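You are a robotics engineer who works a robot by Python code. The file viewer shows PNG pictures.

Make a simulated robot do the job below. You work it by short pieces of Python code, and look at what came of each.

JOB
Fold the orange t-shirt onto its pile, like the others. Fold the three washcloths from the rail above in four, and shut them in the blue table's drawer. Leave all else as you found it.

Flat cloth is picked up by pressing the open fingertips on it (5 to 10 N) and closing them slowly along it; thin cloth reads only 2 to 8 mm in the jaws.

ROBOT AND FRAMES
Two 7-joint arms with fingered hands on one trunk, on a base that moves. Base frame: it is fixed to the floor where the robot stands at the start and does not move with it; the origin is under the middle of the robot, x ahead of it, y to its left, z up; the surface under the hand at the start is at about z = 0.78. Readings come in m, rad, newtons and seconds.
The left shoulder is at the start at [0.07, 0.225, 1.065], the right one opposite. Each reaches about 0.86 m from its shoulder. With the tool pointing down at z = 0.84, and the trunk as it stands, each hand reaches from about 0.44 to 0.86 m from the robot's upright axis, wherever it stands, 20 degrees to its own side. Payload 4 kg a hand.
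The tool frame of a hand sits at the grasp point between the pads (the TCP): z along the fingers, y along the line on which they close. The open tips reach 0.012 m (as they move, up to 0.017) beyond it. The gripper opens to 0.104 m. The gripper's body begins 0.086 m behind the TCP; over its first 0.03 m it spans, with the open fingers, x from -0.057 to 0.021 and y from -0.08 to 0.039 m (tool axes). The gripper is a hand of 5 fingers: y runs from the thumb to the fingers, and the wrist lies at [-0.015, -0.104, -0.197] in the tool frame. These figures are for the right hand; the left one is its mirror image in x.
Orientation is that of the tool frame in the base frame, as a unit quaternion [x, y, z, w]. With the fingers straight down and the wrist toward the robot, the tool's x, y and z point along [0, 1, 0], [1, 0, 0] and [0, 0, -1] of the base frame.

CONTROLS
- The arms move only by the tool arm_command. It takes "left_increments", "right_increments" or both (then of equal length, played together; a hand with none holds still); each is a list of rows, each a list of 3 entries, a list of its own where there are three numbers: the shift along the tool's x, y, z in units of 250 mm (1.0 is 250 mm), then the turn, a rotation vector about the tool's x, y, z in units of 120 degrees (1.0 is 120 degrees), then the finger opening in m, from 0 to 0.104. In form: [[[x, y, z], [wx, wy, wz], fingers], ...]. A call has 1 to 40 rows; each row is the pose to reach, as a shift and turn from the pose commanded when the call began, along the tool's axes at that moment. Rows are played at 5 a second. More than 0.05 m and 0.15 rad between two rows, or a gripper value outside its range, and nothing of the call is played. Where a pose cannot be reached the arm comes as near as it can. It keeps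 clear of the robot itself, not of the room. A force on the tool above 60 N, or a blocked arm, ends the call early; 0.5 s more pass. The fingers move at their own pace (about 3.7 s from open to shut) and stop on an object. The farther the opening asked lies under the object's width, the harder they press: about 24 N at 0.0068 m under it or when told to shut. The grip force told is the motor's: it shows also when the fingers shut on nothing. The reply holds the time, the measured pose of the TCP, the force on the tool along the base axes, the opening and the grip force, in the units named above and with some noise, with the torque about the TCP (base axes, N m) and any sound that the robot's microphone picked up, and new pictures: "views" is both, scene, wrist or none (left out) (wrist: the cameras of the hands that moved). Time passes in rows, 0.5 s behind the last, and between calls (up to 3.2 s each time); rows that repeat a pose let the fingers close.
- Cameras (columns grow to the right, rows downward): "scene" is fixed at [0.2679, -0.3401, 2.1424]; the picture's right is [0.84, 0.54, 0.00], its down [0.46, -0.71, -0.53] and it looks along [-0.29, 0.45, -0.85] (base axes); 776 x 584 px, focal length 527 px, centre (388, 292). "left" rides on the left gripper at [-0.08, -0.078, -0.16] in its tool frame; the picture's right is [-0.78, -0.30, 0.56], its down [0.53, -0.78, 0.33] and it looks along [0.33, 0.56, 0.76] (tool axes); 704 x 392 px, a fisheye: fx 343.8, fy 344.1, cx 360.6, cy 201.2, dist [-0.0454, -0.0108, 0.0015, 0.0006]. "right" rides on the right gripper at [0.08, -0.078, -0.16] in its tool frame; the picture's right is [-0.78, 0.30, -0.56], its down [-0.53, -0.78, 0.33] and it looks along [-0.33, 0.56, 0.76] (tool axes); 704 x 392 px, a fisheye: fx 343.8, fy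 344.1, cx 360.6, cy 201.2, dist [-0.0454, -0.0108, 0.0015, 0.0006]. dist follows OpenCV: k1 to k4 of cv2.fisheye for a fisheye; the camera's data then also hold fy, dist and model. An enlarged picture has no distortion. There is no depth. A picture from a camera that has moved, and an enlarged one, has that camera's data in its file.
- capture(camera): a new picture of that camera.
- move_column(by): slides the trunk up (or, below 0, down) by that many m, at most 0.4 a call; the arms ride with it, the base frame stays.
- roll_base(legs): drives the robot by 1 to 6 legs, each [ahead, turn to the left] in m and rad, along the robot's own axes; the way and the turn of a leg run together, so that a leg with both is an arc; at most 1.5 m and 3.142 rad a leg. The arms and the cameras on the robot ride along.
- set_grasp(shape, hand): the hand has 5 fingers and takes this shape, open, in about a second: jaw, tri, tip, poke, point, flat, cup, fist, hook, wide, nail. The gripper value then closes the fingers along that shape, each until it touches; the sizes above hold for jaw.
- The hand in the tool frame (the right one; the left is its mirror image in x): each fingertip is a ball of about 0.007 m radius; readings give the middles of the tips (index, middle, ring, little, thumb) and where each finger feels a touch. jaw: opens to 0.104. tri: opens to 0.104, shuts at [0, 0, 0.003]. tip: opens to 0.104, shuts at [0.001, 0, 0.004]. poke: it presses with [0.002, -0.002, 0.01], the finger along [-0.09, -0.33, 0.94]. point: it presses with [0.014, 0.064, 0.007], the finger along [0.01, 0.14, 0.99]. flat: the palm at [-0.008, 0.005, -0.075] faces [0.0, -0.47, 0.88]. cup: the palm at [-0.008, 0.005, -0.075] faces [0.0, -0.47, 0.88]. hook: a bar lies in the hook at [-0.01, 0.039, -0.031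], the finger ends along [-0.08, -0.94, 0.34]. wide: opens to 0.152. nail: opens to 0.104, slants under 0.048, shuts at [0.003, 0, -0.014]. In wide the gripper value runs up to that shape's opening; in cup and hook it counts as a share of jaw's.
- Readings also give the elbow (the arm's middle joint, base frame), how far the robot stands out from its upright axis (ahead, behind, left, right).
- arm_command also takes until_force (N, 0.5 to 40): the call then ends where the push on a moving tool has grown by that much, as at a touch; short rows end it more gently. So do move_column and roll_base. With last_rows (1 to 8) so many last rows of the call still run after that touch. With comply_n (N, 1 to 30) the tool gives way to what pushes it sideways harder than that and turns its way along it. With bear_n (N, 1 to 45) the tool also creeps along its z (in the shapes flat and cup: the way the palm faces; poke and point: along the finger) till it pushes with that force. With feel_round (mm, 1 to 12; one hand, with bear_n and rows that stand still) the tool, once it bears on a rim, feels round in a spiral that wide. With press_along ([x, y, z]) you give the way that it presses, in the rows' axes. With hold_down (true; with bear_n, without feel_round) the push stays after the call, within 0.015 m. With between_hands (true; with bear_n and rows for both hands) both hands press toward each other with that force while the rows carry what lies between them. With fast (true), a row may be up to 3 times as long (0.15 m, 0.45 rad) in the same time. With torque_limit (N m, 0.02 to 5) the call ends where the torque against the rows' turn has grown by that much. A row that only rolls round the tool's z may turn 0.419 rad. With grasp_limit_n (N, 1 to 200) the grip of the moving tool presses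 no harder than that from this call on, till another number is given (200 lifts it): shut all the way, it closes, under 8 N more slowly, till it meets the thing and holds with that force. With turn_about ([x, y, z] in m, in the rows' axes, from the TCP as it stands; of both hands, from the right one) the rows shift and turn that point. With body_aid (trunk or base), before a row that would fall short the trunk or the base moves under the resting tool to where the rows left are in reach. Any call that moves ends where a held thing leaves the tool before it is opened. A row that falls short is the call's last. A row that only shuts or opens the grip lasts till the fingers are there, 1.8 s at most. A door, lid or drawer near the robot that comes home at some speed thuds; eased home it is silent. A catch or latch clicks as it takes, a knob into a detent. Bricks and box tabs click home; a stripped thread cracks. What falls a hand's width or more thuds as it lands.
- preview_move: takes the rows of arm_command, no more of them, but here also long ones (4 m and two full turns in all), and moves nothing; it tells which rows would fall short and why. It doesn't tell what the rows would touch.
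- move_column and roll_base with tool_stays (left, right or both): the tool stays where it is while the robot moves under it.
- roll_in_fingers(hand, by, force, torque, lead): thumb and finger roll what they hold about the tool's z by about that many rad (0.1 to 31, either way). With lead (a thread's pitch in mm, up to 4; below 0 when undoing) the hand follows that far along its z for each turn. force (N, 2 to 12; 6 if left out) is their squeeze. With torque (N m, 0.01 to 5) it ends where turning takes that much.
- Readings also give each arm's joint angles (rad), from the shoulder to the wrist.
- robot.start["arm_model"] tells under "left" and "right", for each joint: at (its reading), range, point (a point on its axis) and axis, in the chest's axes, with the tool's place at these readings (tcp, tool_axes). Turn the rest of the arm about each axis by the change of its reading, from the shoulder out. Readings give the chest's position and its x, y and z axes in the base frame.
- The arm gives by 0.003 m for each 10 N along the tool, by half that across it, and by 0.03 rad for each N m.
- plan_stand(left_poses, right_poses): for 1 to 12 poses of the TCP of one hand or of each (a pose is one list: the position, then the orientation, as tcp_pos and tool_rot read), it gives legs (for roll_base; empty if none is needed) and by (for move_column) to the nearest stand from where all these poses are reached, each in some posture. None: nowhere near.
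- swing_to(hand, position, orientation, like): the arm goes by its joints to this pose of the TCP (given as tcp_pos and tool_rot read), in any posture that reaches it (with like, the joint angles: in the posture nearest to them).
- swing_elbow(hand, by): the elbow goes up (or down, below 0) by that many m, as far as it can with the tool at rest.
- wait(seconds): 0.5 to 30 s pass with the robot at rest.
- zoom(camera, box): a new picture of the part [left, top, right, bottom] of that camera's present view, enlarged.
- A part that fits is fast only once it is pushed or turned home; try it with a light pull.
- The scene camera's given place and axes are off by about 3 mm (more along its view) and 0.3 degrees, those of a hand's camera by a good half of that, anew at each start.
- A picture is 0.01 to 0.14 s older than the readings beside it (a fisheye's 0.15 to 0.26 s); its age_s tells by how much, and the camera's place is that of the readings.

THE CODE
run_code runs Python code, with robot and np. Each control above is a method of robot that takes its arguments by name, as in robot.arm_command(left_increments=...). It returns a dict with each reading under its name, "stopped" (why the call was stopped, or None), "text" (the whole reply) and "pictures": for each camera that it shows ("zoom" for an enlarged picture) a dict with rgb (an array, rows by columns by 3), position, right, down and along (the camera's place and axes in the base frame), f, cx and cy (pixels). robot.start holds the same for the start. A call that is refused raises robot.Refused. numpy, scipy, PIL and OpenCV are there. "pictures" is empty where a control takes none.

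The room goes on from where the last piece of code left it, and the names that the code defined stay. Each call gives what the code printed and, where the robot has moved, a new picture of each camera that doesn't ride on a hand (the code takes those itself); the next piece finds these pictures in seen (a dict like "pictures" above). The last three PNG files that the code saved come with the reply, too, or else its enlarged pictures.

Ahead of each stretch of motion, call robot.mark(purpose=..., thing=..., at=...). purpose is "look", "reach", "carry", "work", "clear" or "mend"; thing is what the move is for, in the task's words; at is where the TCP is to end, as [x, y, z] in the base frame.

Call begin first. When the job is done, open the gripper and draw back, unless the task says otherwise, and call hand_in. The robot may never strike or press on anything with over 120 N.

Request:
begin()

```text
The code runs in /workdir/runs/start0.
time_s: 0.0
left_tcp_pos: [0.4141, 0.4493, 0.94]
left_tool_rot: [0.707, 0.707, 0.0, 0.0]
left_ft_force: [0.0, 0.0, 0.0]
left_moment: [0.0, 0.0, 0.0]
left_opening: 0.1035
left_grasp_force: 0.0
left_shape: jaw
left_fingertips: [[-0.0056, 0.0577, 0.0036], [0.0114, 0.0584, 0.0051], [0.0284, 0.0595, 0.0004], [0.0436, 0.0571, -0.0192], [0.0001, -0.0591, 0.0018]]
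left_joint angles: [0.089, 1.054, 0.585, 2.129, 1.18, -1.766, 0.236]
left_elbow: [0.1, 0.517, 0.914]
right_tcp_pos: [0.61, 0.0246, 0.9293]
right_tool_rot: [0.707, 0.707, -0.001, -0.001]
right_ft_force: [0.0, 0.0, 0.0]
right_moment: [0.0, 0.0, 0.0]
right_opening: 0.1038
right_grasp_force: 0.1
right_shape: jaw
right_fingertips: [[0.0061, 0.0582, 0.0021], [-0.0111, 0.0586, 0.0043], [-0.0285, 0.0592, -0.0001], [-0.0436, 0.0571, -0.0187], [0.0, -0.0585, 0.0027]]
right_joint angles: [1.475, 0.188, -1.25, 1.487, 0.834, -1.627, 1.155]
right_elbow: [0.397, -0.268, 1.04]
trunk travel left (down, up): [-0.56, 0.38]
robot x, y, heading: [-0.0009, -0.002, 0.001]
stands out: [0.69, 0.27, 0.59, 0.34]
chest position: [0.0002, 0.0003, 1.0653]
chest axes: [[1.0, 0.0, -0.0002], [0.0, 1.0, -0.0002], [0.0002, 0.0002, 1.0]]
at 0 s; pictures: scene
```

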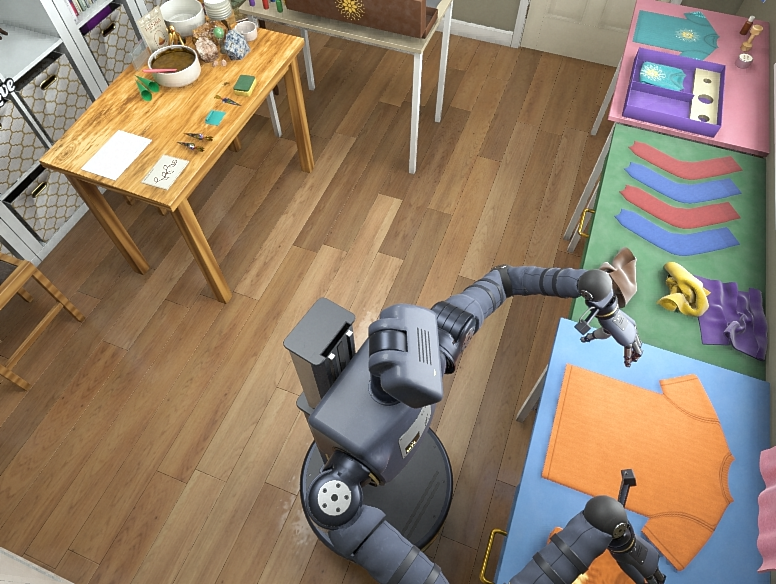

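```python
import numpy as np, json
from PIL import Image
print(robot.start.keys())
for k,v in robot.start.items():
    if k not in('pictures','text'): print(k, v)
for c in ['scene','left','right']:
    r=robot.capture(camera=c)
    p=r['pictures'][c]
    Image.fromarray(p['rgb']).save(f'{c}0.png')
    print(c,{k:v for k,v in p.items() if k!='rgb'})
```

```text
dict_keys(['stopped', 'text', 'time_s', 'left_tcp_pos', 'left_tool_rot', 'left_ft_force', 'left_moment', 'left_opening', 'left_grasp_force', 'left_shape', 'left_fingertips', 'left_joint angles', 'left_elbow', 'right_tcp_pos', 'right_tool_rot', 'right_ft_force', 'right_moment', 'right_opening', 'right_grasp_force', 'right_shape', 'right_fingertips', 'right_joint angles', 'right_elbow', 'trunk travel left (down, up)', 'robot x, y, heading', 'stands out', 'chest position', 'chest axes', 'pictures', 'arm_model'])
stopped None
time_s 0.0
left_tcp_pos [0.4141, 0.4493, 0.94]
left_tool_rot [0.707, 0.707, 0.0, 0.0]
left_ft_force [0.0, 0.0, 0.0]
left_moment [0.0, 0.0, 0.0]
left_opening 0.1035
left_grasp_force 0.0
left_shape jaw
left_fingertips [[-0.0056, 0.0577, 0.0036], [0.0114, 0.0584, 0.0051], [0.0284, 0.0595, 0.0004], [0.0436, 0.0571, -0.0192], [0.0001, -0.0591, 0.0018]]
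left_joint angles [0.089, 1.054, 0.585, 2.129, 1.18, -1.766, 0.236]
left_elbow [0.1, 0.517, 0.914]
right_tcp_pos [0.61, 0.0246, 0.9293]
right_tool_rot [0.707, 0.707, -0.001, -0.001]
right_ft_force [0.0, 0.0, 0.0]
right_moment [0.0, 0.0, 0.0]
right_opening 0.1038
right_grasp_force 0.1
right_shape jaw
right_fingertips [[0.0061, 0.0582, 0.0021], [-0.0111, 0.0586, 0.0043], [-0.0285, 0.0592, -0.0001], [-0.0436, 0.0571, -0.0187], [0.0, -0.0585, 0.0027]]
right_joint angles [1.475, 0.188, -1.25, 1.487, 0.834, -1.627, 1.155]
right_elbow [0.397, -0.268, 1.04]
trunk travel left (down, up) [-0.56, 0.38]
robot x, y, heading [-0.0009, -0.002, 0.001]
stands out [0.69, 0.27, 0.59, 0.34]
chest position [0.0002, 0.0003, 1.0653]
chest axes [[1.0, 0.0, -0.0002], [0.0, 1.0, -0.0002], [0.0002, 0.0002, 1.0]]
arm_model {'left': {'at': [0.08954, 1.05383, 0.58399, 2.12878, 1.17967, -1.76592, 0.23614], 'range': [[-1.15192, 2.96706], [-0.40143, 2.56563], [-2.56563, 2.56563], [0.03491, 2.51327], [-2.86234, 2.86234], [-2.00713, 2.00713], [-3.00197, 3.00197]], 'point': [[0.0698, 0.1548, 0.0001], [0.0698, 0.2248, 0.0001], [0.0742, 0.3109, -0.0486], [0.1002, 0.5172, -0.1512], [0.1733, 0.5121, -0.0814], [0.3093, 0.4637, 0.0723], [0.3424, 0.4637, 0.0283]], 'axis': [[0.0, -1.0, -0.0002], [0.996, 0.0, 0.0895], [-0.0442, -0.8695, 0.492], [0.6141, -0.4122, -0.6731], [-0.6451, 0.2293, -0.7289], [-0.1863, -0.9723, -0.141], [-0.602, -0.0005, 0.7985]], 'slides': [False, False, False, False, False, False, False], 'tcp': [0.4138, 0.4488, -0.125], 'tool_axes': [[-0.0006, 1.0, 0.0002], [1.0, 0.0006, 0.0002], [0.0002, 0.0002, -1.0]]}, 'right': {'at': [1.47411, 0.18867, -1.25, 1.48632, 0.83462, -1.62717, 1.15488], 'range': [[-1.15192, 2.96706], [-0.40143, 2.56563], [-2.56563, 2.56563], [0.03491, 2.51327], [-2.86234, 2.86234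], [-2.00713, 2.00713], [-3.00197, 3.00197]], 'point': [[0.0698, -0.1552, 0.0], [0.0698, -0.2252, 0.0], [0.1666, -0.2438, -0.0093], [0.3966, -0.2685, -0.0253], [0.4445, -0.1832, 0.0009], [0.5055, 0.0092, 0.0616], [0.5385, 0.0092, 0.0176]], 'axis': [[0.0, -1.0, -0.0002], [-0.0963, 0.0002, -0.9953], [0.9777, -0.1876, -0.0947], [0.0325, -0.3099, 0.9502], [0.2894, 0.9129, 0.2878], [0.7308, -0.4049, 0.5496], [0.6009, -0.0002, -0.7993]], 'slides': [False, False, False, False, False, False, False], 'tcp': [0.6097, 0.0242, -0.1358], 'tool_axes': [[0.0008, 1.0, 0.0003], [1.0, -0.0008, -0.0011], [-0.0011, 0.0003, -1.0]]}}
scene {'position': array([ 0.2679, -0.3401,  2.1424]), 'right': array([0.8431, 0.5377, 0.    ]), 'down': array([ 0.4553, -0.714 , -0.5319]), 'along': array([-0.286 ,  0.4484, -0.8468]), 'f': 527.0, 'cx': 388.0, 'cy': 292.0, 'age_s': 0.102}
left {'position': array([0.3363, 0.3699, 1.1007]), 'right': array([-0.2962, -0.7763, -0.5564]), 'down': array([-0.7771,  0.5346, -0.3323]), 'along': array([ 0.5554,  0.334 , -0.7616]), 'f': 343.8, 'cx': 360.6, 'cy': 201.2, 'fy': 344.1, 'dist': array([-0.0454, -0.0108,  0.0015,  0.0006]), 'model': 'fisheye', 'age_s': 0.22}
right {'position': array([0.5324, 0.1055, 1.0885]), 'right': array([ 0.2962, -0.7762,  0.5566]), 'down': array([-0.778 , -0.5341, -0.3308]), 'along': array([ 0.554 , -0.3351, -0.7621]), 'f': 343.8, 'cx': 360.6, 'cy': 201.2, 'fy': 344.1, 'dist': array([-0.0454, -0.0108,  0.0015,  0.0006]), 'model': 'fisheye', 'age_s': 0.223}
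at 0 s; pictures: scene0.png, left0.png, right0.png
```

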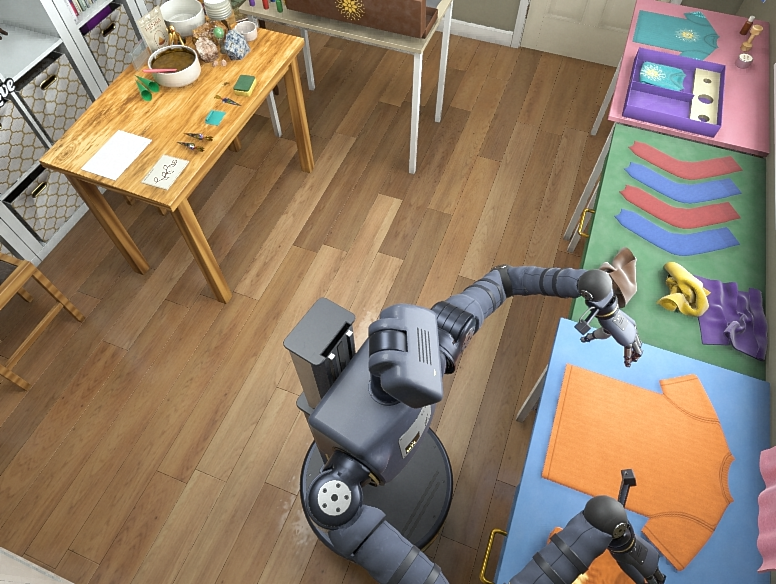

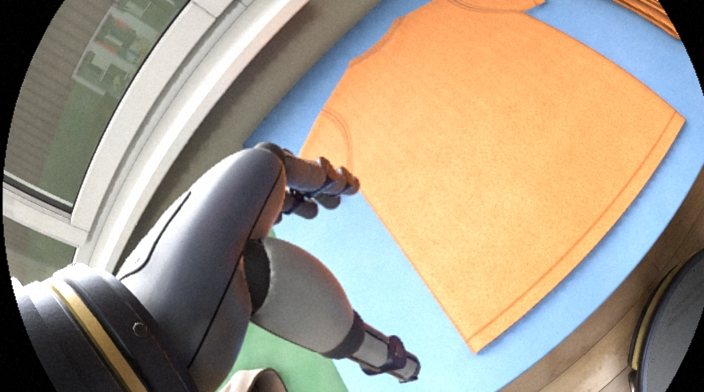

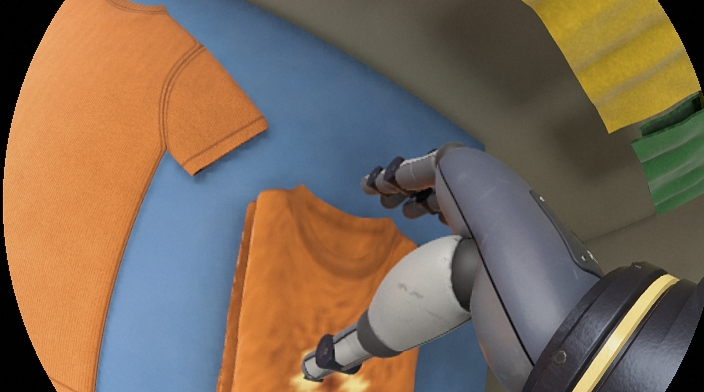

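```python
import cv2
from scipy.spatial.transform import Rotation as Rot
def cap(c):
    return robot.capture(camera=c)['pictures'][c]
def project(p,P):
    P=np.asarray(P,float); d=P-p['position']
    x=d@p['right']; y=d@p['down']; z=d@p['along']
    if p.get('model')=='fisheye':
        r=np.hypot(x,y); th=np.arctan2(r,z); k=p['dist']
        thd=th*(1+k[0]*th**2+k[1]*th**4+k[2]*th**6+k[3]*th**8)
        s=thd/np.maximum(r,1e-9)
        u=p['cx']+p['f']*x*s; v=p['cy']+p['fy']*y*s
        bad=th>1.25
        u=np.where(bad,-1e4,u); v=np.where(bad,-1e4,v)
    else:
        u=p['cx']+p['f']*x/z; v=p['cy']+p['f']*y/z
        u=np.where(z<=0,-1e4,u)
    return np.stack([u,v],-1)
def ray(p,u,v):
    if p.get('model')=='fisheye':
        a=(u-p['cx'])/p['f']; b=(v-p['cy'])/p['fy']; thd=np.hypot(a,b); k=p['dist']; th=thd
        for i in range(30):
            th=th-(th*(1+k[0]*th**2+k[1]*th**4+k[2]*th**6+k[3]*th**8)-thd)/(1+3*k[0]*th**2+5*k[1]*th**4+7*k[2]*th**6+9*k[3]*th**8)
        s=np.sin(th)/max(thd,1e-9)
        d=p['right']*a*s+p['down']*b*s+p['along']*np.cos(th)
    else:
        d=p['right']*(u-p['cx'])/p['f']+p['down']*(v-p['cy'])/p['f']+p['along']
    return d/np.linalg.norm(d)
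def onz(p,u,v,z=0.78):
    d=ray(p,u,v); t=(z-p['position'][2])/d[2]; return p['position']+t*d
def onx(p,u,v,x):
    d=ray(p,u,v); t=(x-p['position'][0])/d[0]; return p['position']+t*d
def tri(obs):
    A=np.zeros((3,3)); b=np.zeros(3)
    for p,u,v in obs:
        d=ray(p,u,v); M=np.eye(3)-np.outer(d,d); A+=M; b+=M@p['position']
    X=np.linalg.solve(A,b)
    return X,[np.linalg.norm(np.cross(X-p['position'],ray(p,u,v))) for p,u,v in obs]
def ortho(p,xr=(0.25,1.05),yr=(-0.6,0.6),z=0.78,res=0.00125,grid=0.1,name=None):
    # up = +x, left = +y
    xs=np.arange(xr[1],xr[0],-res); ys=np.arange(yr[1],yr[0],-res)
    X,Y=np.meshgrid(xs,ys,indexing='ij'); P=np.stack([X,Y,np.full_like(X,z)],-1)
    uv=project(p,P).astype(np.float32)
    im=cv2.remap(np.ascontiguousarray(p['rgb']),uv[...,0],uv[...,1],cv2.INTER_CUBIC)
    if grid:
        ov=im.copy()
        for x in np.arange(np.ceil(xr[0]/grid)*grid,xr[1],grid):
            r=int(round((xr[1]-x)/res)); cv2.line(ov,(0,r),(im.shape[1],r),(255,255,255),1)
        for y in np.arange(np.ceil(yr[0]/grid)*grid,yr[1],grid):
            c=int(round((yr[1]-y)/res)); cv2.line(ov,(c,0),(c,im.shape[0]),(255,255,255),1)
        im=cv2.addWeighted(im,0.7,ov,0.3,0)
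        for x in np.arange(np.ceil(xr[0]/grid)*grid,xr[1],grid):
            r=int(round((xr[1]-x)/res)); cv2.putText(im,f'{x:.2f}',(2,r-2),0,0.4,(255,255,0),1)
        for y in np.arange(np.ceil(yr[0]/grid)*grid,yr[1],grid):
            c=int(round((yr[1]-y)/res)); cv2.putText(im,f'{y:.2f}',(c+2,12),0,0.4,(255,255,0),1)
    if name: Image.fromarray(im).save(name)
    return im
S0=cap('scene');L0=cap('left');R0=cap('right')
ortho(S0,name='oS.png');ortho(L0,name='oL.png');ortho(R0,name='oR.png')
```

```text
at 0 s; pictures: oS.png, oL.png, oR.png
```

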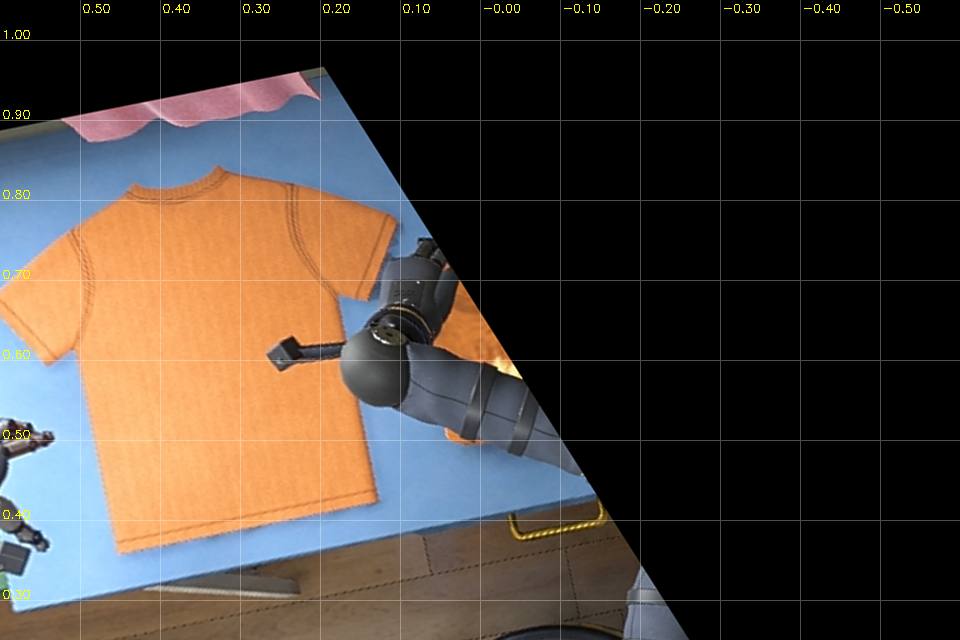

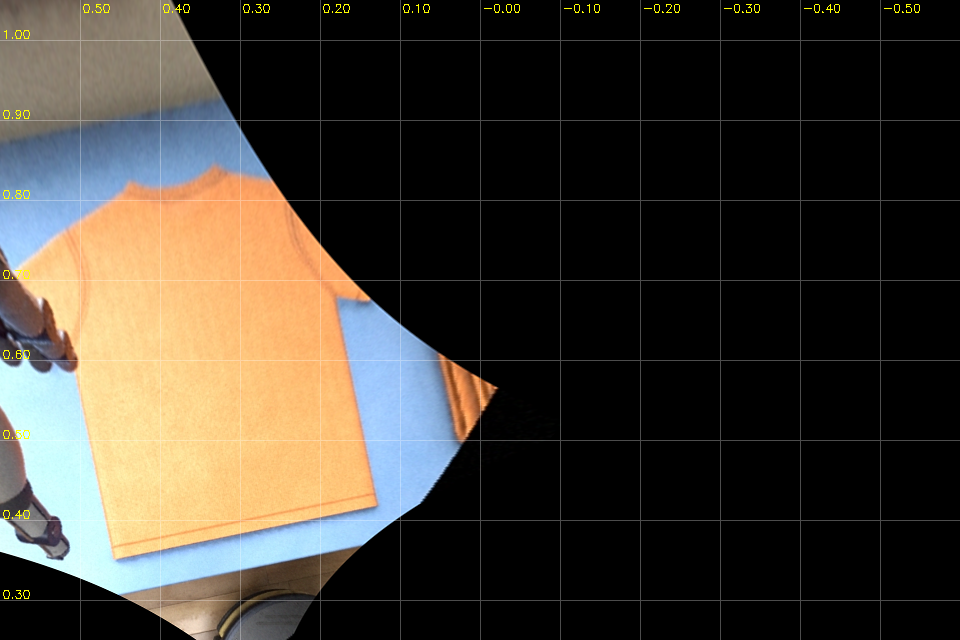

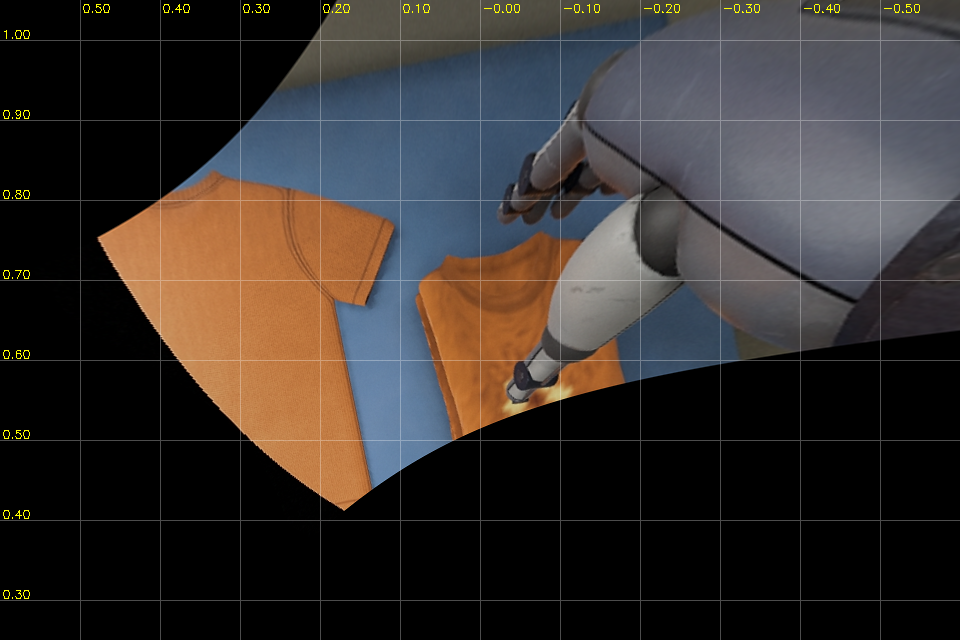

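```python
def zoom(c,box,name=None):
    p=robot.zoom(camera=c,box=box)['pictures']['zoom']
    if name: Image.fromarray(p['rgb']).save(name)
    return p
z1=zoom('scene',[460,300,776,584],'z1.png')
z2=zoom('scene',[560,0,776,200],'z2.png')
z3=zoom('right',[150,120,500,392],'z3.png')
print(z1['rgb'].shape,{k:v for k,v in z3.items() if k!='rgb'})
```

```text
(584, 776, 3) {'position': array([0.5324, 0.1055, 1.0885]), 'right': array([ 0.2962, -0.7762,  0.5566]), 'down': array([-0.778 , -0.5341, -0.3308]), 'along': array([ 0.554 , -0.3351, -0.7621]), 'f': 517.0, 'cx': 444.5, 'cy': 224.3, 'age_s': 0.223}
at 0 s; pictures: z1.png, z2.png, z3.png
```

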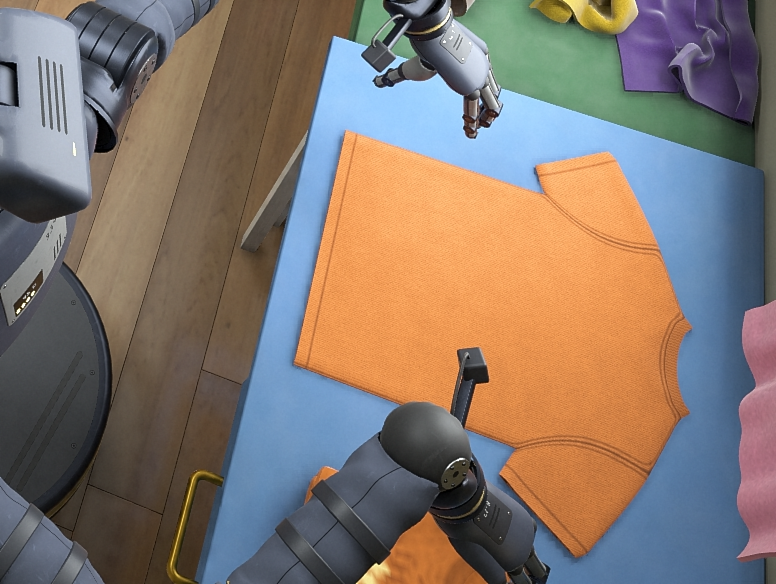

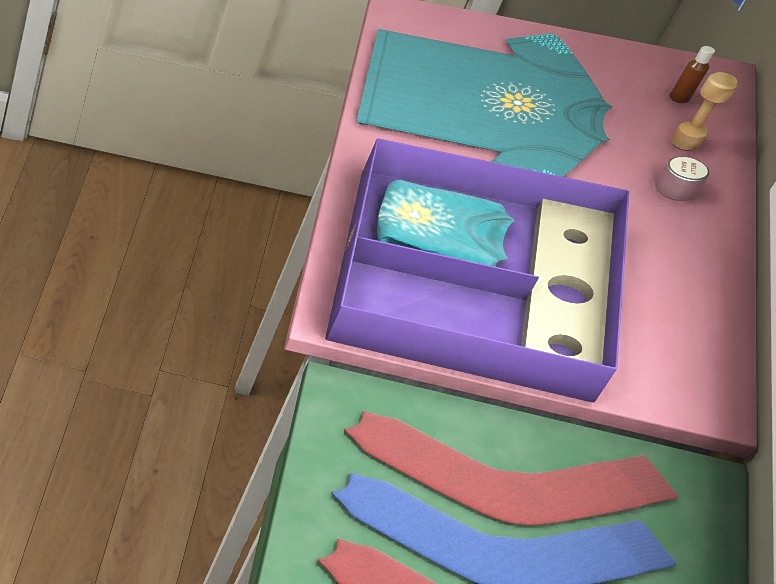

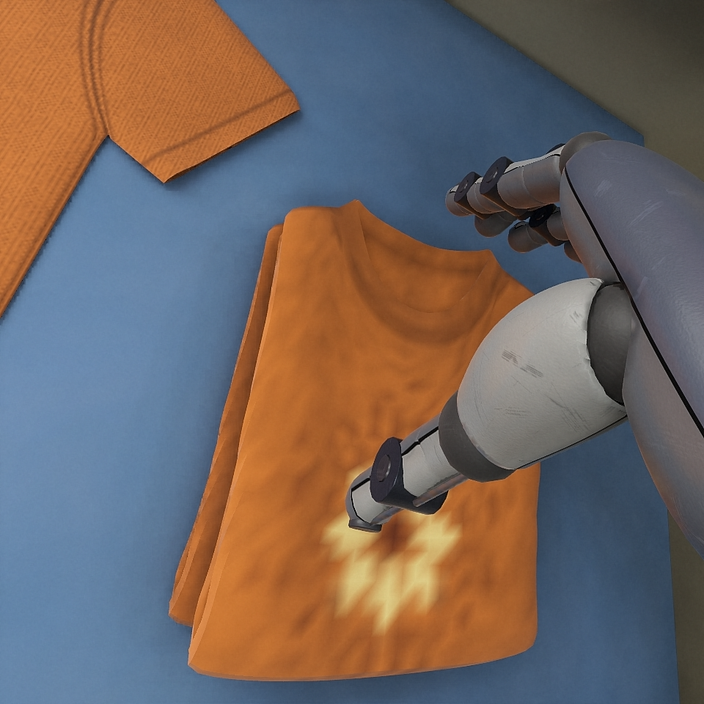

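```python
z4=zoom('right',[400,0,704,304],'z4.png')
z5=zoom('right',[0,0,704,392],'z5.png')
z6=zoom('left',[0,0,704,392],'z6.png')
for z in (z4,z5,z6): print(z['rgb'].shape,{k:v for k,v in z.items() if k!='rgb'})
```

```text
(704, 704, 3) {'position': array([0.5324, 0.1055, 1.0885]), 'right': array([ 0.2962, -0.7762,  0.5566]), 'down': array([-0.778 , -0.5341, -0.3308]), 'along': array([ 0.554 , -0.3351, -0.7621]), 'f': 164.1, 'cx': 351.9, 'cy': 351.9, 'age_s': 0.223}
(704, 704, 3) {'position': array([0.5324, 0.1055, 1.0885]), 'right': array([ 0.2962, -0.7762,  0.5566]), 'down': array([-0.778 , -0.5341, -0.3308]), 'along': array([ 0.554 , -0.3351, -0.7621]), 'f': 164.1, 'cx': 351.9, 'cy': 351.9, 'age_s': 0.223}
(704, 704, 3) {'position': array([0.3363, 0.3699, 1.1007]), 'right': array([-0.2962, -0.7763, -0.5564]), 'down': array([-0.7771,  0.5346, -0.3323]), 'along': array([ 0.5554,  0.334 , -0.7616]), 'f': 164.1, 'cx': 351.9, 'cy': 351.9, 'age_s': 0.22}
at 0 s; pictures: z4.png, z5.png, z6.png
```

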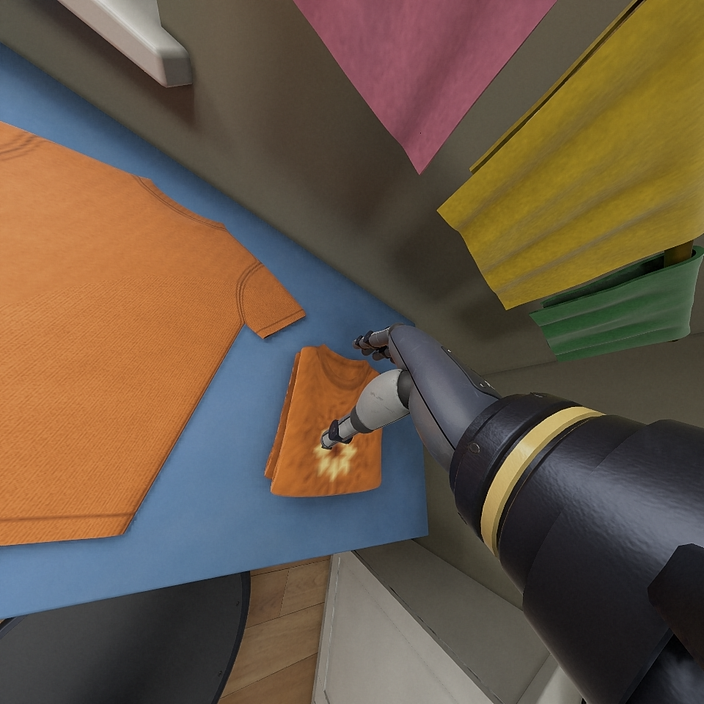

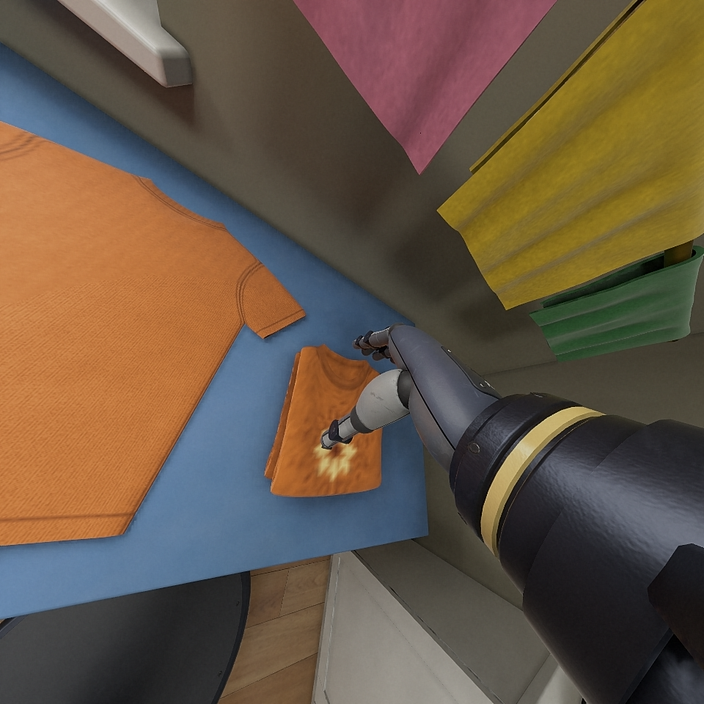

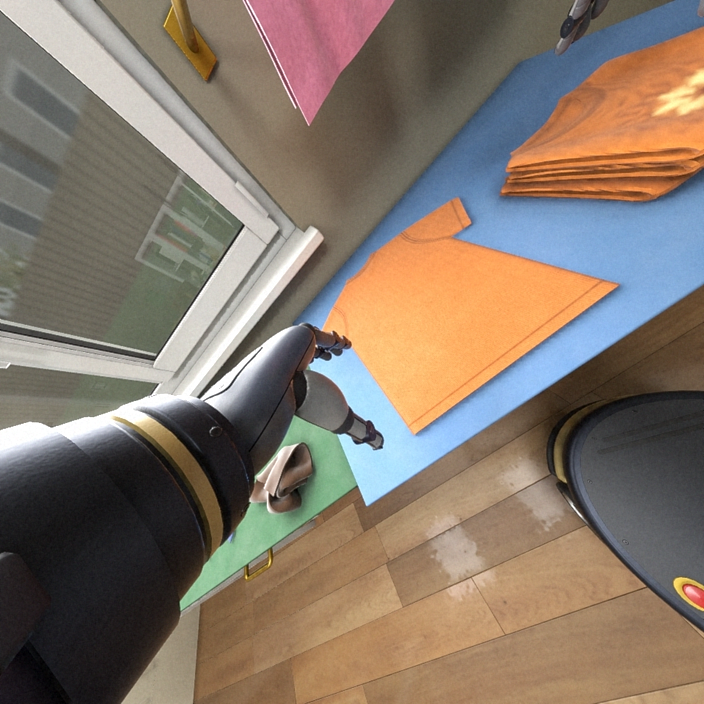

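```python
TH=np.radians(11.4)
def RT(): return Rot.from_euler('z',TH).as_matrix()
def T2B(P): return np.asarray(P,float)@RT().T
def B2T(P): return np.asarray(P,float)@RT()
def orthoT(p,ar=(0.25,1.05),br=(-0.55,0.65),z=0.78,res=0.00125,grid=0.1,name=None):
    xs=np.arange(ar[1],ar[0],-res); ys=np.arange(br[1],br[0],-res)
    X,Y=np.meshgrid(xs,ys,indexing='ij'); P=T2B(np.stack([X,Y,np.full_like(X,z)],-1))
    uv=project(p,P).astype(np.float32)
    im=cv2.remap(np.ascontiguousarray(p['rgb']),uv[...,0],uv[...,1],cv2.INTER_CUBIC)
    if grid:
        ov=im.copy()
        ga=np.arange(np.ceil(ar[0]/grid)*grid,ar[1],grid); gb=np.arange(np.ceil(br[0]/grid)*grid,br[1],grid)
        for x in ga:
            r=int(round((ar[1]-x)/res)); cv2.line(ov,(0,r),(im.shape[1],r),(255,255,255),1)
        for y in gb:
            c=int(round((br[1]-y)/res)); cv2.line(ov,(c,0),(c,im.shape[0]),(255,255,255),1)
        im=cv2.addWeighted(im,0.72,ov,0.28,0)
        for x in ga:
            r=int(round((ar[1]-x)/res)); cv2.putText(im,f'{x:.2f}',(2,r-2),0,0.4,(255,255,0),1)
        for y in gb:
            c=int(round((br[1]-y)/res)); cv2.putText(im,f'{y:.2f}',(c+2,12),0,0.4,(255,255,0),1)
    if name: Image.fromarray(im).save(name)
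    return im
def wallT(p,a=0.9,br=(-0.7,0.6),zr=(0.7,1.5),res=0.00125,grid=0.1,name=None):
    zs=np.arange(zr[1],zr[0],-res); ys=np.arange(br[1],br[0],-res)
    Z,Y=np.meshgrid(zs,ys,indexing='ij'); P=T2B(np.stack([np.full_like(Z,a),Y,Z],-1))
    uv=project(p,P).astype(np.float32)
    im=cv2.remap(np.ascontiguousarray(p['rgb']),uv[...,0],uv[...,1],cv2.INTER_CUBIC)
    ov=im.copy()
    ga=np.arange(np.ceil(zr[0]/grid)*grid,zr[1],grid); gb=np.arange(np.ceil(br[0]/grid)*grid,br[1],grid)
    for x in ga:
        r=int(round((zr[1]-x)/res)); cv2.line(ov,(0,r),(im.shape[1],r),(255,255,255),1)
    for y in gb:
        c=int(round((br[1]-y)/res)); cv2.line(ov,(c,0),(c,im.shape[0]),(255,255,255),1)
    im=cv2.addWeighted(im,0.72,ov,0.28,0)
    for x in ga:
        r=int(round((zr[1]-x)/res)); cv2.putText(im,f'{x:.2f}',(2,r-2),0,0.4,(255,255,0),1)
    for y in gb:
        c=int(round((br[1]-y)/res)); cv2.putText(im,f'{y:.2f}',(c+2,12),0,0.4,(255,255,0),1)
    if name: Image.fromarray(im).save(name)
    return im
orthoT(z1,name='oS.png');orthoT(z6,name='oL.png');orthoT(z5,name='oR.png')
# triangulate
print('pink low-left corner',B2T(tri([(z6,309,123),(z1,750,308)])[0]),tri([(z6,309,123),(z1,750,308)])[1])
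print('pink low-right corner',B2T(tri([(z5,420,173),(z1,739,557)])[0]),tri([(z5,420,173),(z1,739,557)])[1])
for nm,o in [('hem R',[(z1,295,365),(z5,124,535),(z6,619,285)]),('sleeve R top',[(z1,580,557),(z5,305,314),(z6,458,197)]),('sleeve R low',[(z1,500,474),(z5,263,338),(z6,472,223)]),('hem L',[(z1,346,130),(z6,416,434)]),('table FL',[(z1,334,37),(z6,367,505)]),('table BR',[(z5,414,323),(z6,522,60)]),('pile collarL',[(z3,357,199),(z6,563,96)])]:
    X,e=tri(o); print(nm,B2T(X).round(3),np.round(e,4))
```

```text
pink low-left corner [0.79912168 0.16571092 1.06447619] [np.float64(0.0010510898018148344), np.float64(0.0010510898018144437)]
pink low-right corner [ 0.79600765 -0.06711748  1.05879584] [np.float64(0.0012273139301544175), np.float64(0.0012273139301543184)]
hem R [0.437 0.043 0.782] [0.0069 0.0046 0.0032]
sleeve R top [ 0.78  -0.049  0.779] [0.0046 0.0049 0.0037]
sleeve R low [0.687 0.006 0.781] [0.0043 0.0041 0.0023]
hem L [0.438 0.374 0.779] [0.0045 0.0045]
table FL [0.392 0.486 0.825] [0.0029 0.0029]
table BR [ 0.944 -0.406  0.796] [0.0021 0.0021]
pile collarL [ 0.637 -0.065  0.905] [0.013 0.013]
at 0 s; pictures: oS.png, oL.png, oR.png
```

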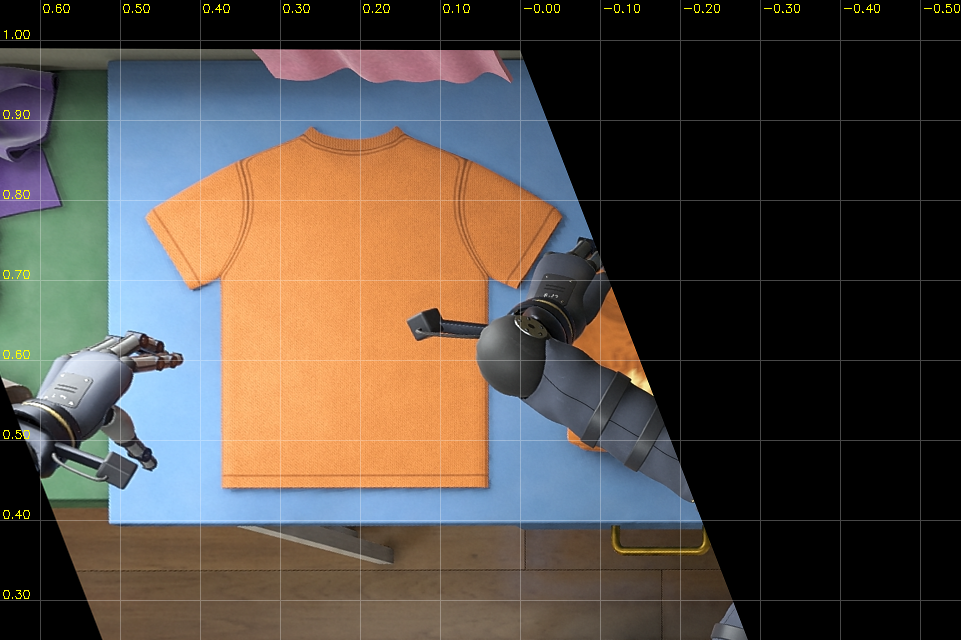

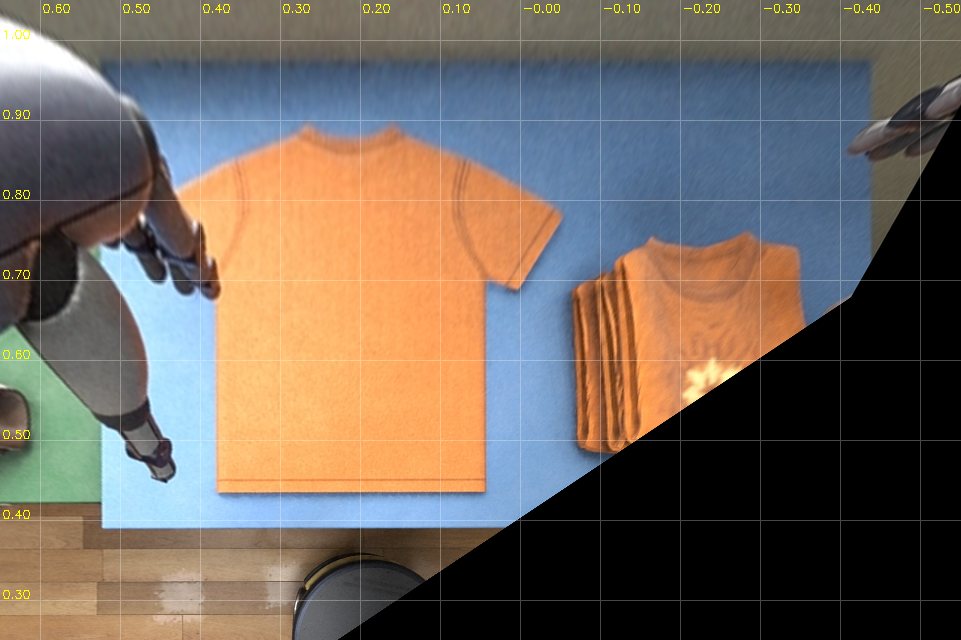

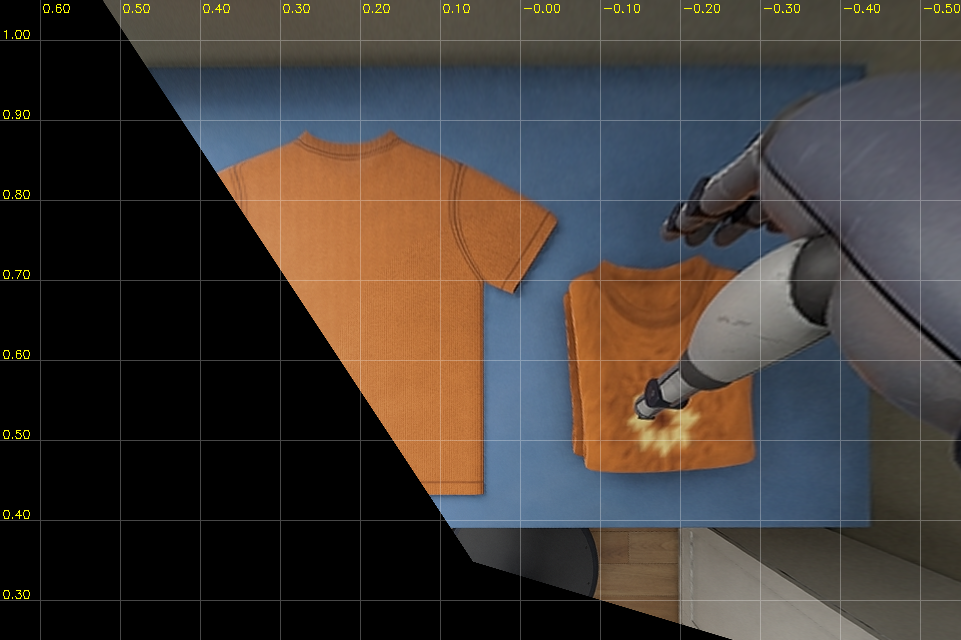

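```python
import time
z7=zoom('left',[520,0,704,100],'z7.png')
print({k:v for k,v in z7.items() if k!='rgb'})
wallT(z5,a=0.80,name='wR.png'); wallT(z6,a=0.80,name='wL.png')
```

```text
{'position': array([0.3363, 0.3699, 1.1007]), 'right': array([-0.2962, -0.7763, -0.5564]), 'down': array([-0.7771,  0.5346, -0.3323]), 'along': array([ 0.5554,  0.334 , -0.7616]), 'f': 388.8, 'cx': -129.9, 'cy': 833.6, 'age_s': 0.22}
at 0 s; pictures: z7.png, wR.png, wL.png
```

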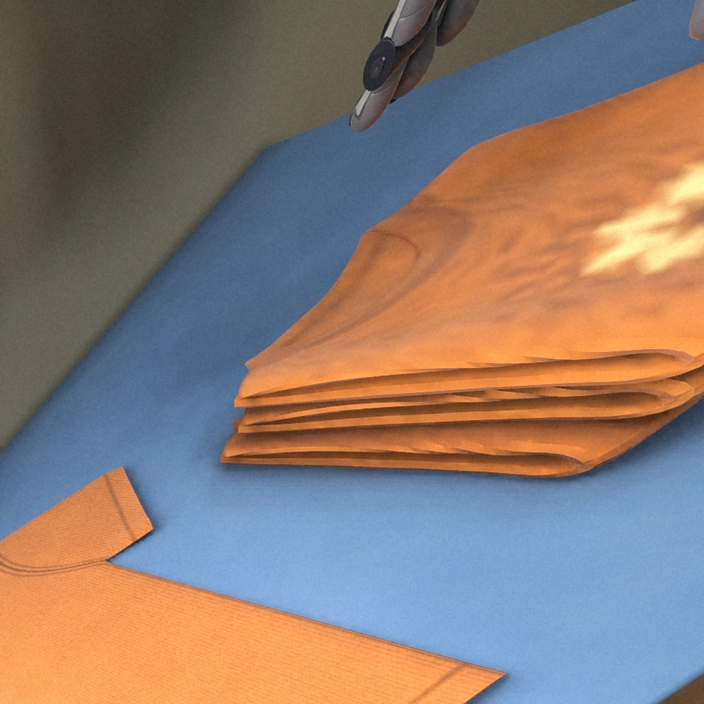

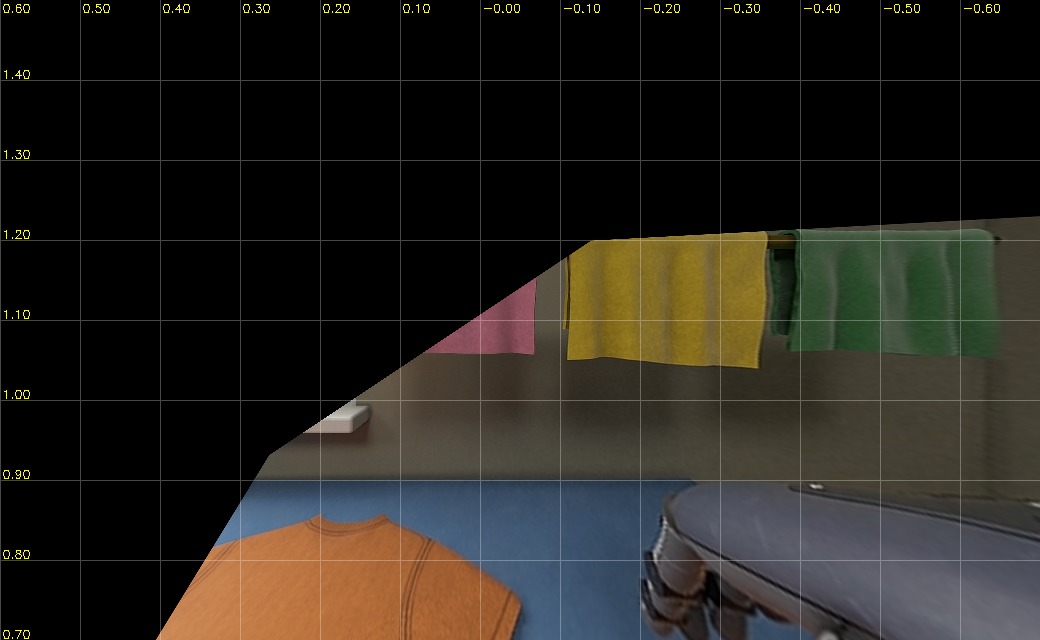

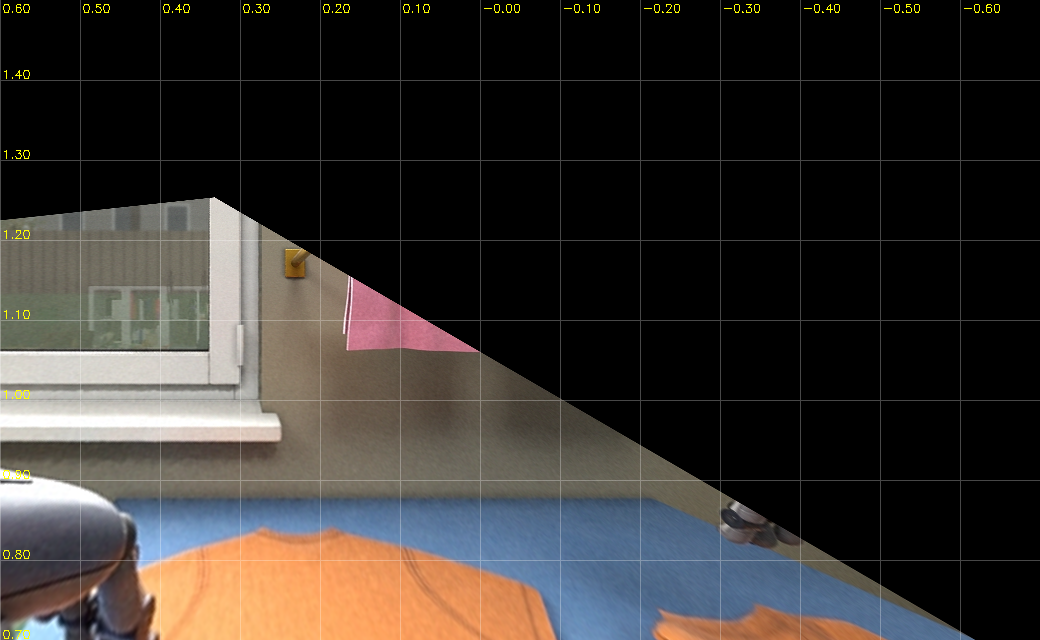

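```python
for nm,o in [('collar L',[(z3,357,199),(z7,247,362)]),('collar R',[(z3,490,249),(z7,365,233)]),('far-left',[(z3,288,210),(z7,240,393)]),('near-left',[(z3,192,660),(z7,700,358)]),('print c',[(z3,390,545),(z7,700,215)])]:
    X,e=tri(o); print(nm,B2T(X).round(3),np.round(e,4))
for uv in [(190,665),(535,645),(288,210),(357,199),(490,249),(380,680)]:
    print(uv,B2T(onz(z3,*uv,z=0.825)).round(3))
print('cab floor',[B2T(onz(z5,*uv,z=0)).round(3) for uv in [(335,553),(313,700),(352,551),(405,541)]])
print('base ring',[B2T(onz(z5,*uv,z=0.2)).round(3) for uv in [(249,575),(240,650),(220,700)]])
for z in (0.74,0.70,0.66): print('handle',z,[B2T(onz(z1,*uv,z=z)).round(3) for uv in [(222,481),(196,474),(171,572)]])
orthoT(z3,ar=(0.4,0.8),br=(-0.35,0.05),z=0.825,res=0.0005,grid=0.05,name='pileR.png')
orthoT(z7,ar=(0.4,0.8),br=(-0.35,0.05),z=0.825,res=0.0005,grid=0.05,name='pileL.png')
```

```text
collar L [ 0.694 -0.087  0.833] [0.0001 0.0001]
collar R [ 0.7   -0.187  0.832] [0. 0.]
far-left [ 0.667 -0.05   0.841] [0.0006 0.0006]
near-left [ 0.482 -0.069  0.835] [0.0014 0.0014]
print c [ 0.528 -0.139  0.842] [0.0047 0.0047]
(190, 665) [ 0.477 -0.072  0.825]
(535, 645) [ 0.485 -0.251  0.825]
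(288, 210) [ 0.674 -0.053  0.825]
(357, 199) [ 0.698 -0.09   0.825]
(490, 249) [ 0.704 -0.193  0.825]
(380, 680) [ 0.471 -0.157  0.825]
cab floor [array([ 0.008, -0.719,  0.   ]), array([-0.41 , -0.703,  0.   ]), array([ 0.003, -0.832,  0.   ]), array([ 1.000e-03, -1.278e+00,  0.000e+00])]
base ring [array([ 0.093, -0.245,  0.2  ]), array([-0.066, -0.283,  0.2  ]), array([-0.143, -0.264,  0.2  ])]
handle 0.74 [array([ 0.399, -0.111,  0.74 ]), array([ 0.368, -0.114,  0.74 ]), array([ 0.368, -0.224,  0.74 ])]
handle 0.7 [array([ 0.405, -0.103,  0.7  ]), array([ 0.373, -0.106,  0.7  ]), array([ 0.373, -0.22 ,  0.7  ])]
handle 0.66 [array([ 0.411, -0.095,  0.66 ]), array([ 0.378, -0.099,  0.66 ]), array([ 0.378, -0.215,  0.66 ])]
at 0 s; pictures: pileR.png, pileL.png
```

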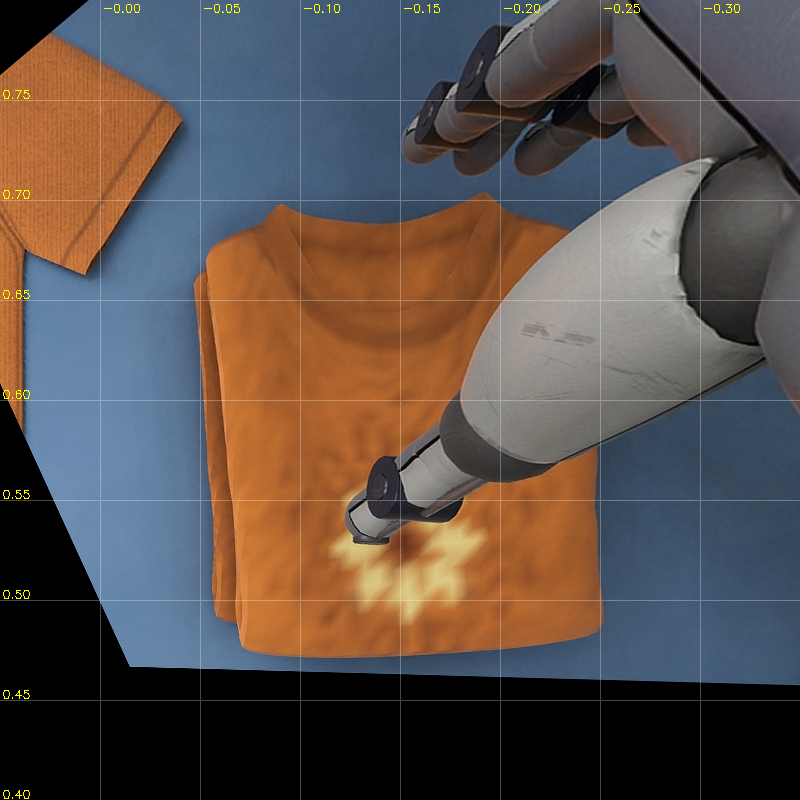

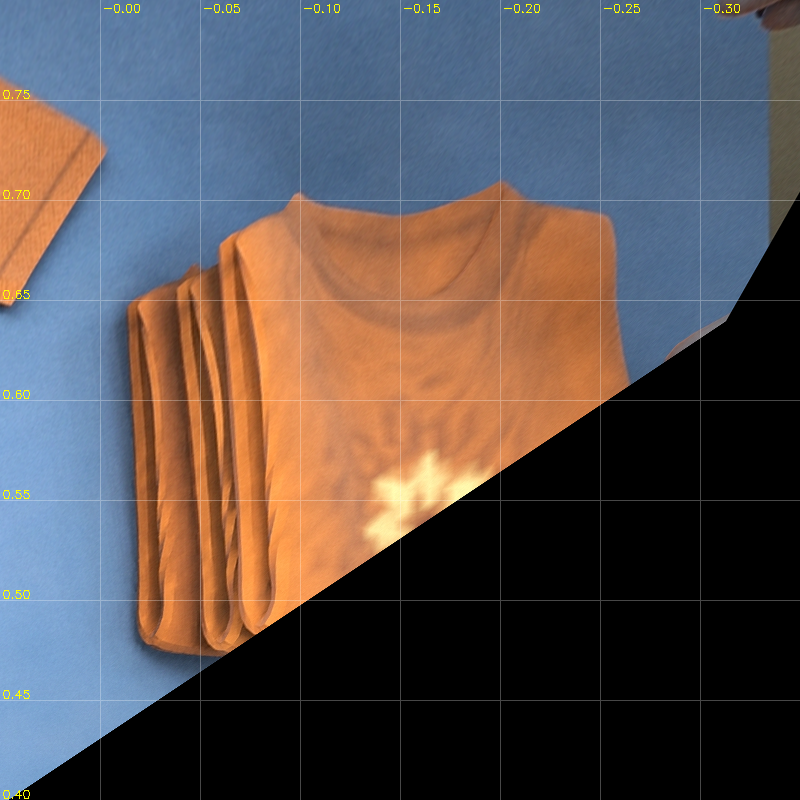

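```python
from scipy.spatial.transform import Slerp
from scipy.interpolate import PchipInterpolator
R0m=Rot.from_matrix(np.array([[0,1,0],[1,0,0],[0,0,-1]],float).T)
def ori(yaw=0,pitch=0,roll=0):
    # base-frame rotation; yaw about vertical from the table's a axis; pitch tips fingers toward tool +y; roll about tool y
    return Rot.from_euler('z',TH+np.radians(yaw))*R0m*Rot.from_euler('x',-np.radians(pitch))*Rot.from_euler('y',np.radians(roll))
def pose(a,b,z,yaw=0,pitch=0,roll=0): return (T2B([a,b,z]),ori(yaw,pitch,roll))
ST=dict(robot.start)
def upd(r):
    for k,v in r.items():
        if k not in('pictures',): ST[k]=v
    return r
def cur(h): return (np.array(ST[h+'_tcp_pos'],float),Rot.from_quat(ST[h+'_tool_rot']))
def torows(p0,poses,ops):
    rows=[]
    for (P,R),o in zip(poses,ops):
        d=p0[1].inv().apply(P-p0[0])/0.25; w=(p0[1].inv()*R).as_rotvec()/np.radians(120)
        rows.append([[float(x) for x in d],[float(x) for x in w],float(o)])
    return rows
def basepose():
    x,y,h=ST['robot x, y, heading']; t=B2T([x,y,0]); return t[0],t[1],np.degrees(h-TH)
def shiftpose(p,stand):
    # pose as it would look if the robot stood at stand=(a,b,heading deg,dz)
    x,y,h=ST['robot x, y, heading']
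    S=T2B([stand[0],stand[1],0]); hs=TH+np.radians(stand[2]); Q=Rot.from_euler('z',h-hs)
    return (Q.apply(p[0]-S)+np.array([x,y,-stand[3]]),Q*p[1])
def prev(L=None,R=None,stand=None):
    kw={}
    for h,W in(('left',L),('right',R)):
        if W is None: continue
        ps=[pose(*w) for w in W]
        if stand is not None: ps=[shiftpose(p,stand) for p in ps]
        kw[h+'_increments']=torows(cur(h),ps,[0.04]*len(ps))
    try: r=robot.preview_move(**kw); return r['text']
    except robot.Refused as e: return 'REFUSED '+str(e)
Lf=[(0.77,0.44,0.85,-60),(0.77,0.44,0.79,-60),(0.77,0.30,0.92,-75),(0.77,0.15,0.80,-80)]
Rf=[(0.45,0.35,0.85,80),(0.45,0.35,0.79,80),(0.45,0.30,0.85,80),(0.45,0.24,0.80,80)]
for st in [(0.12,0.15,0,0),(0.12,0.2,0,0),(0.15,0.2,0,0),(0.15,0.2,0,0.1)]:
    t=time.time(); print(st,prev(Lf,Rf,st),time.time()-t)
```

```text
(0.12, 0.15, 0, 0) every row is in reach
left fingertips at the last pose, as now bent (base frame): [[0.653, -0.06, 0.797], [0.67, -0.058, 0.796], [0.687, -0.056, 0.8], [0.701, -0.05, 0.819], [0.639, 0.057, 0.798]]
right fingertips at the last pose, as now bent (base frame): [[0.333, 0.147, 0.797], [0.35, 0.145, 0.796], [0.367, 0.142, 0.8], [0.381, 0.137, 0.819], [0.319, 0.03, 0.798]] 0.10786867141723633
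(0.12, 0.2, 0, 0) every row is in reach
left fingertips at the last pose, as now bent (base frame): [[0.653, -0.11, 0.797], [0.67, -0.108, 0.796], [0.687, -0.106, 0.8], [0.702, -0.1, 0.819], [0.639, 0.007, 0.798]]
right fingertips at the last pose, as now bent (base frame): [[0.333, 0.097, 0.797], [0.35, 0.095, 0.796], [0.367, 0.092, 0.8], [0.381, 0.087, 0.819], [0.319, -0.02, 0.798]] 0.09366536140441895
(0.15, 0.2, 0, 0) every row is in reach
left fingertips at the last pose, as now bent (base frame): [[0.623, -0.11, 0.797], [0.64, -0.108, 0.796], [0.657, -0.106, 0.8], [0.672, -0.1, 0.819], [0.609, 0.007, 0.798]]
right fingertips at the last pose, as now bent (base frame): [[0.303, 0.097, 0.797], [0.32, 0.095, 0.796], [0.337, 0.092, 0.8], [0.351, 0.087, 0.819], [0.289, -0.02, 0.798]] 0.09306621551513672
(0.15, 0.2, 0, 0.1) every row is in reach
left fingertips at the last pose, as now bent (base frame): [[0.623, -0.11, 0.697], [0.64, -0.108, 0.696], [0.657, -0.106, 0.7], [0.672, -0.1, 0.719], [0.609, 0.007, 0.698]]
right fingertips at the last pose, as now bent (base frame): [[0.303, 0.097, 0.697], [0.32, 0.095, 0.696], [0.337, 0.092, 0.7], [0.351, 0.087, 0.719], [0.289, -0.02, 0.698]] 0.10032010078430176
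at 0 s; pictures: scene
```

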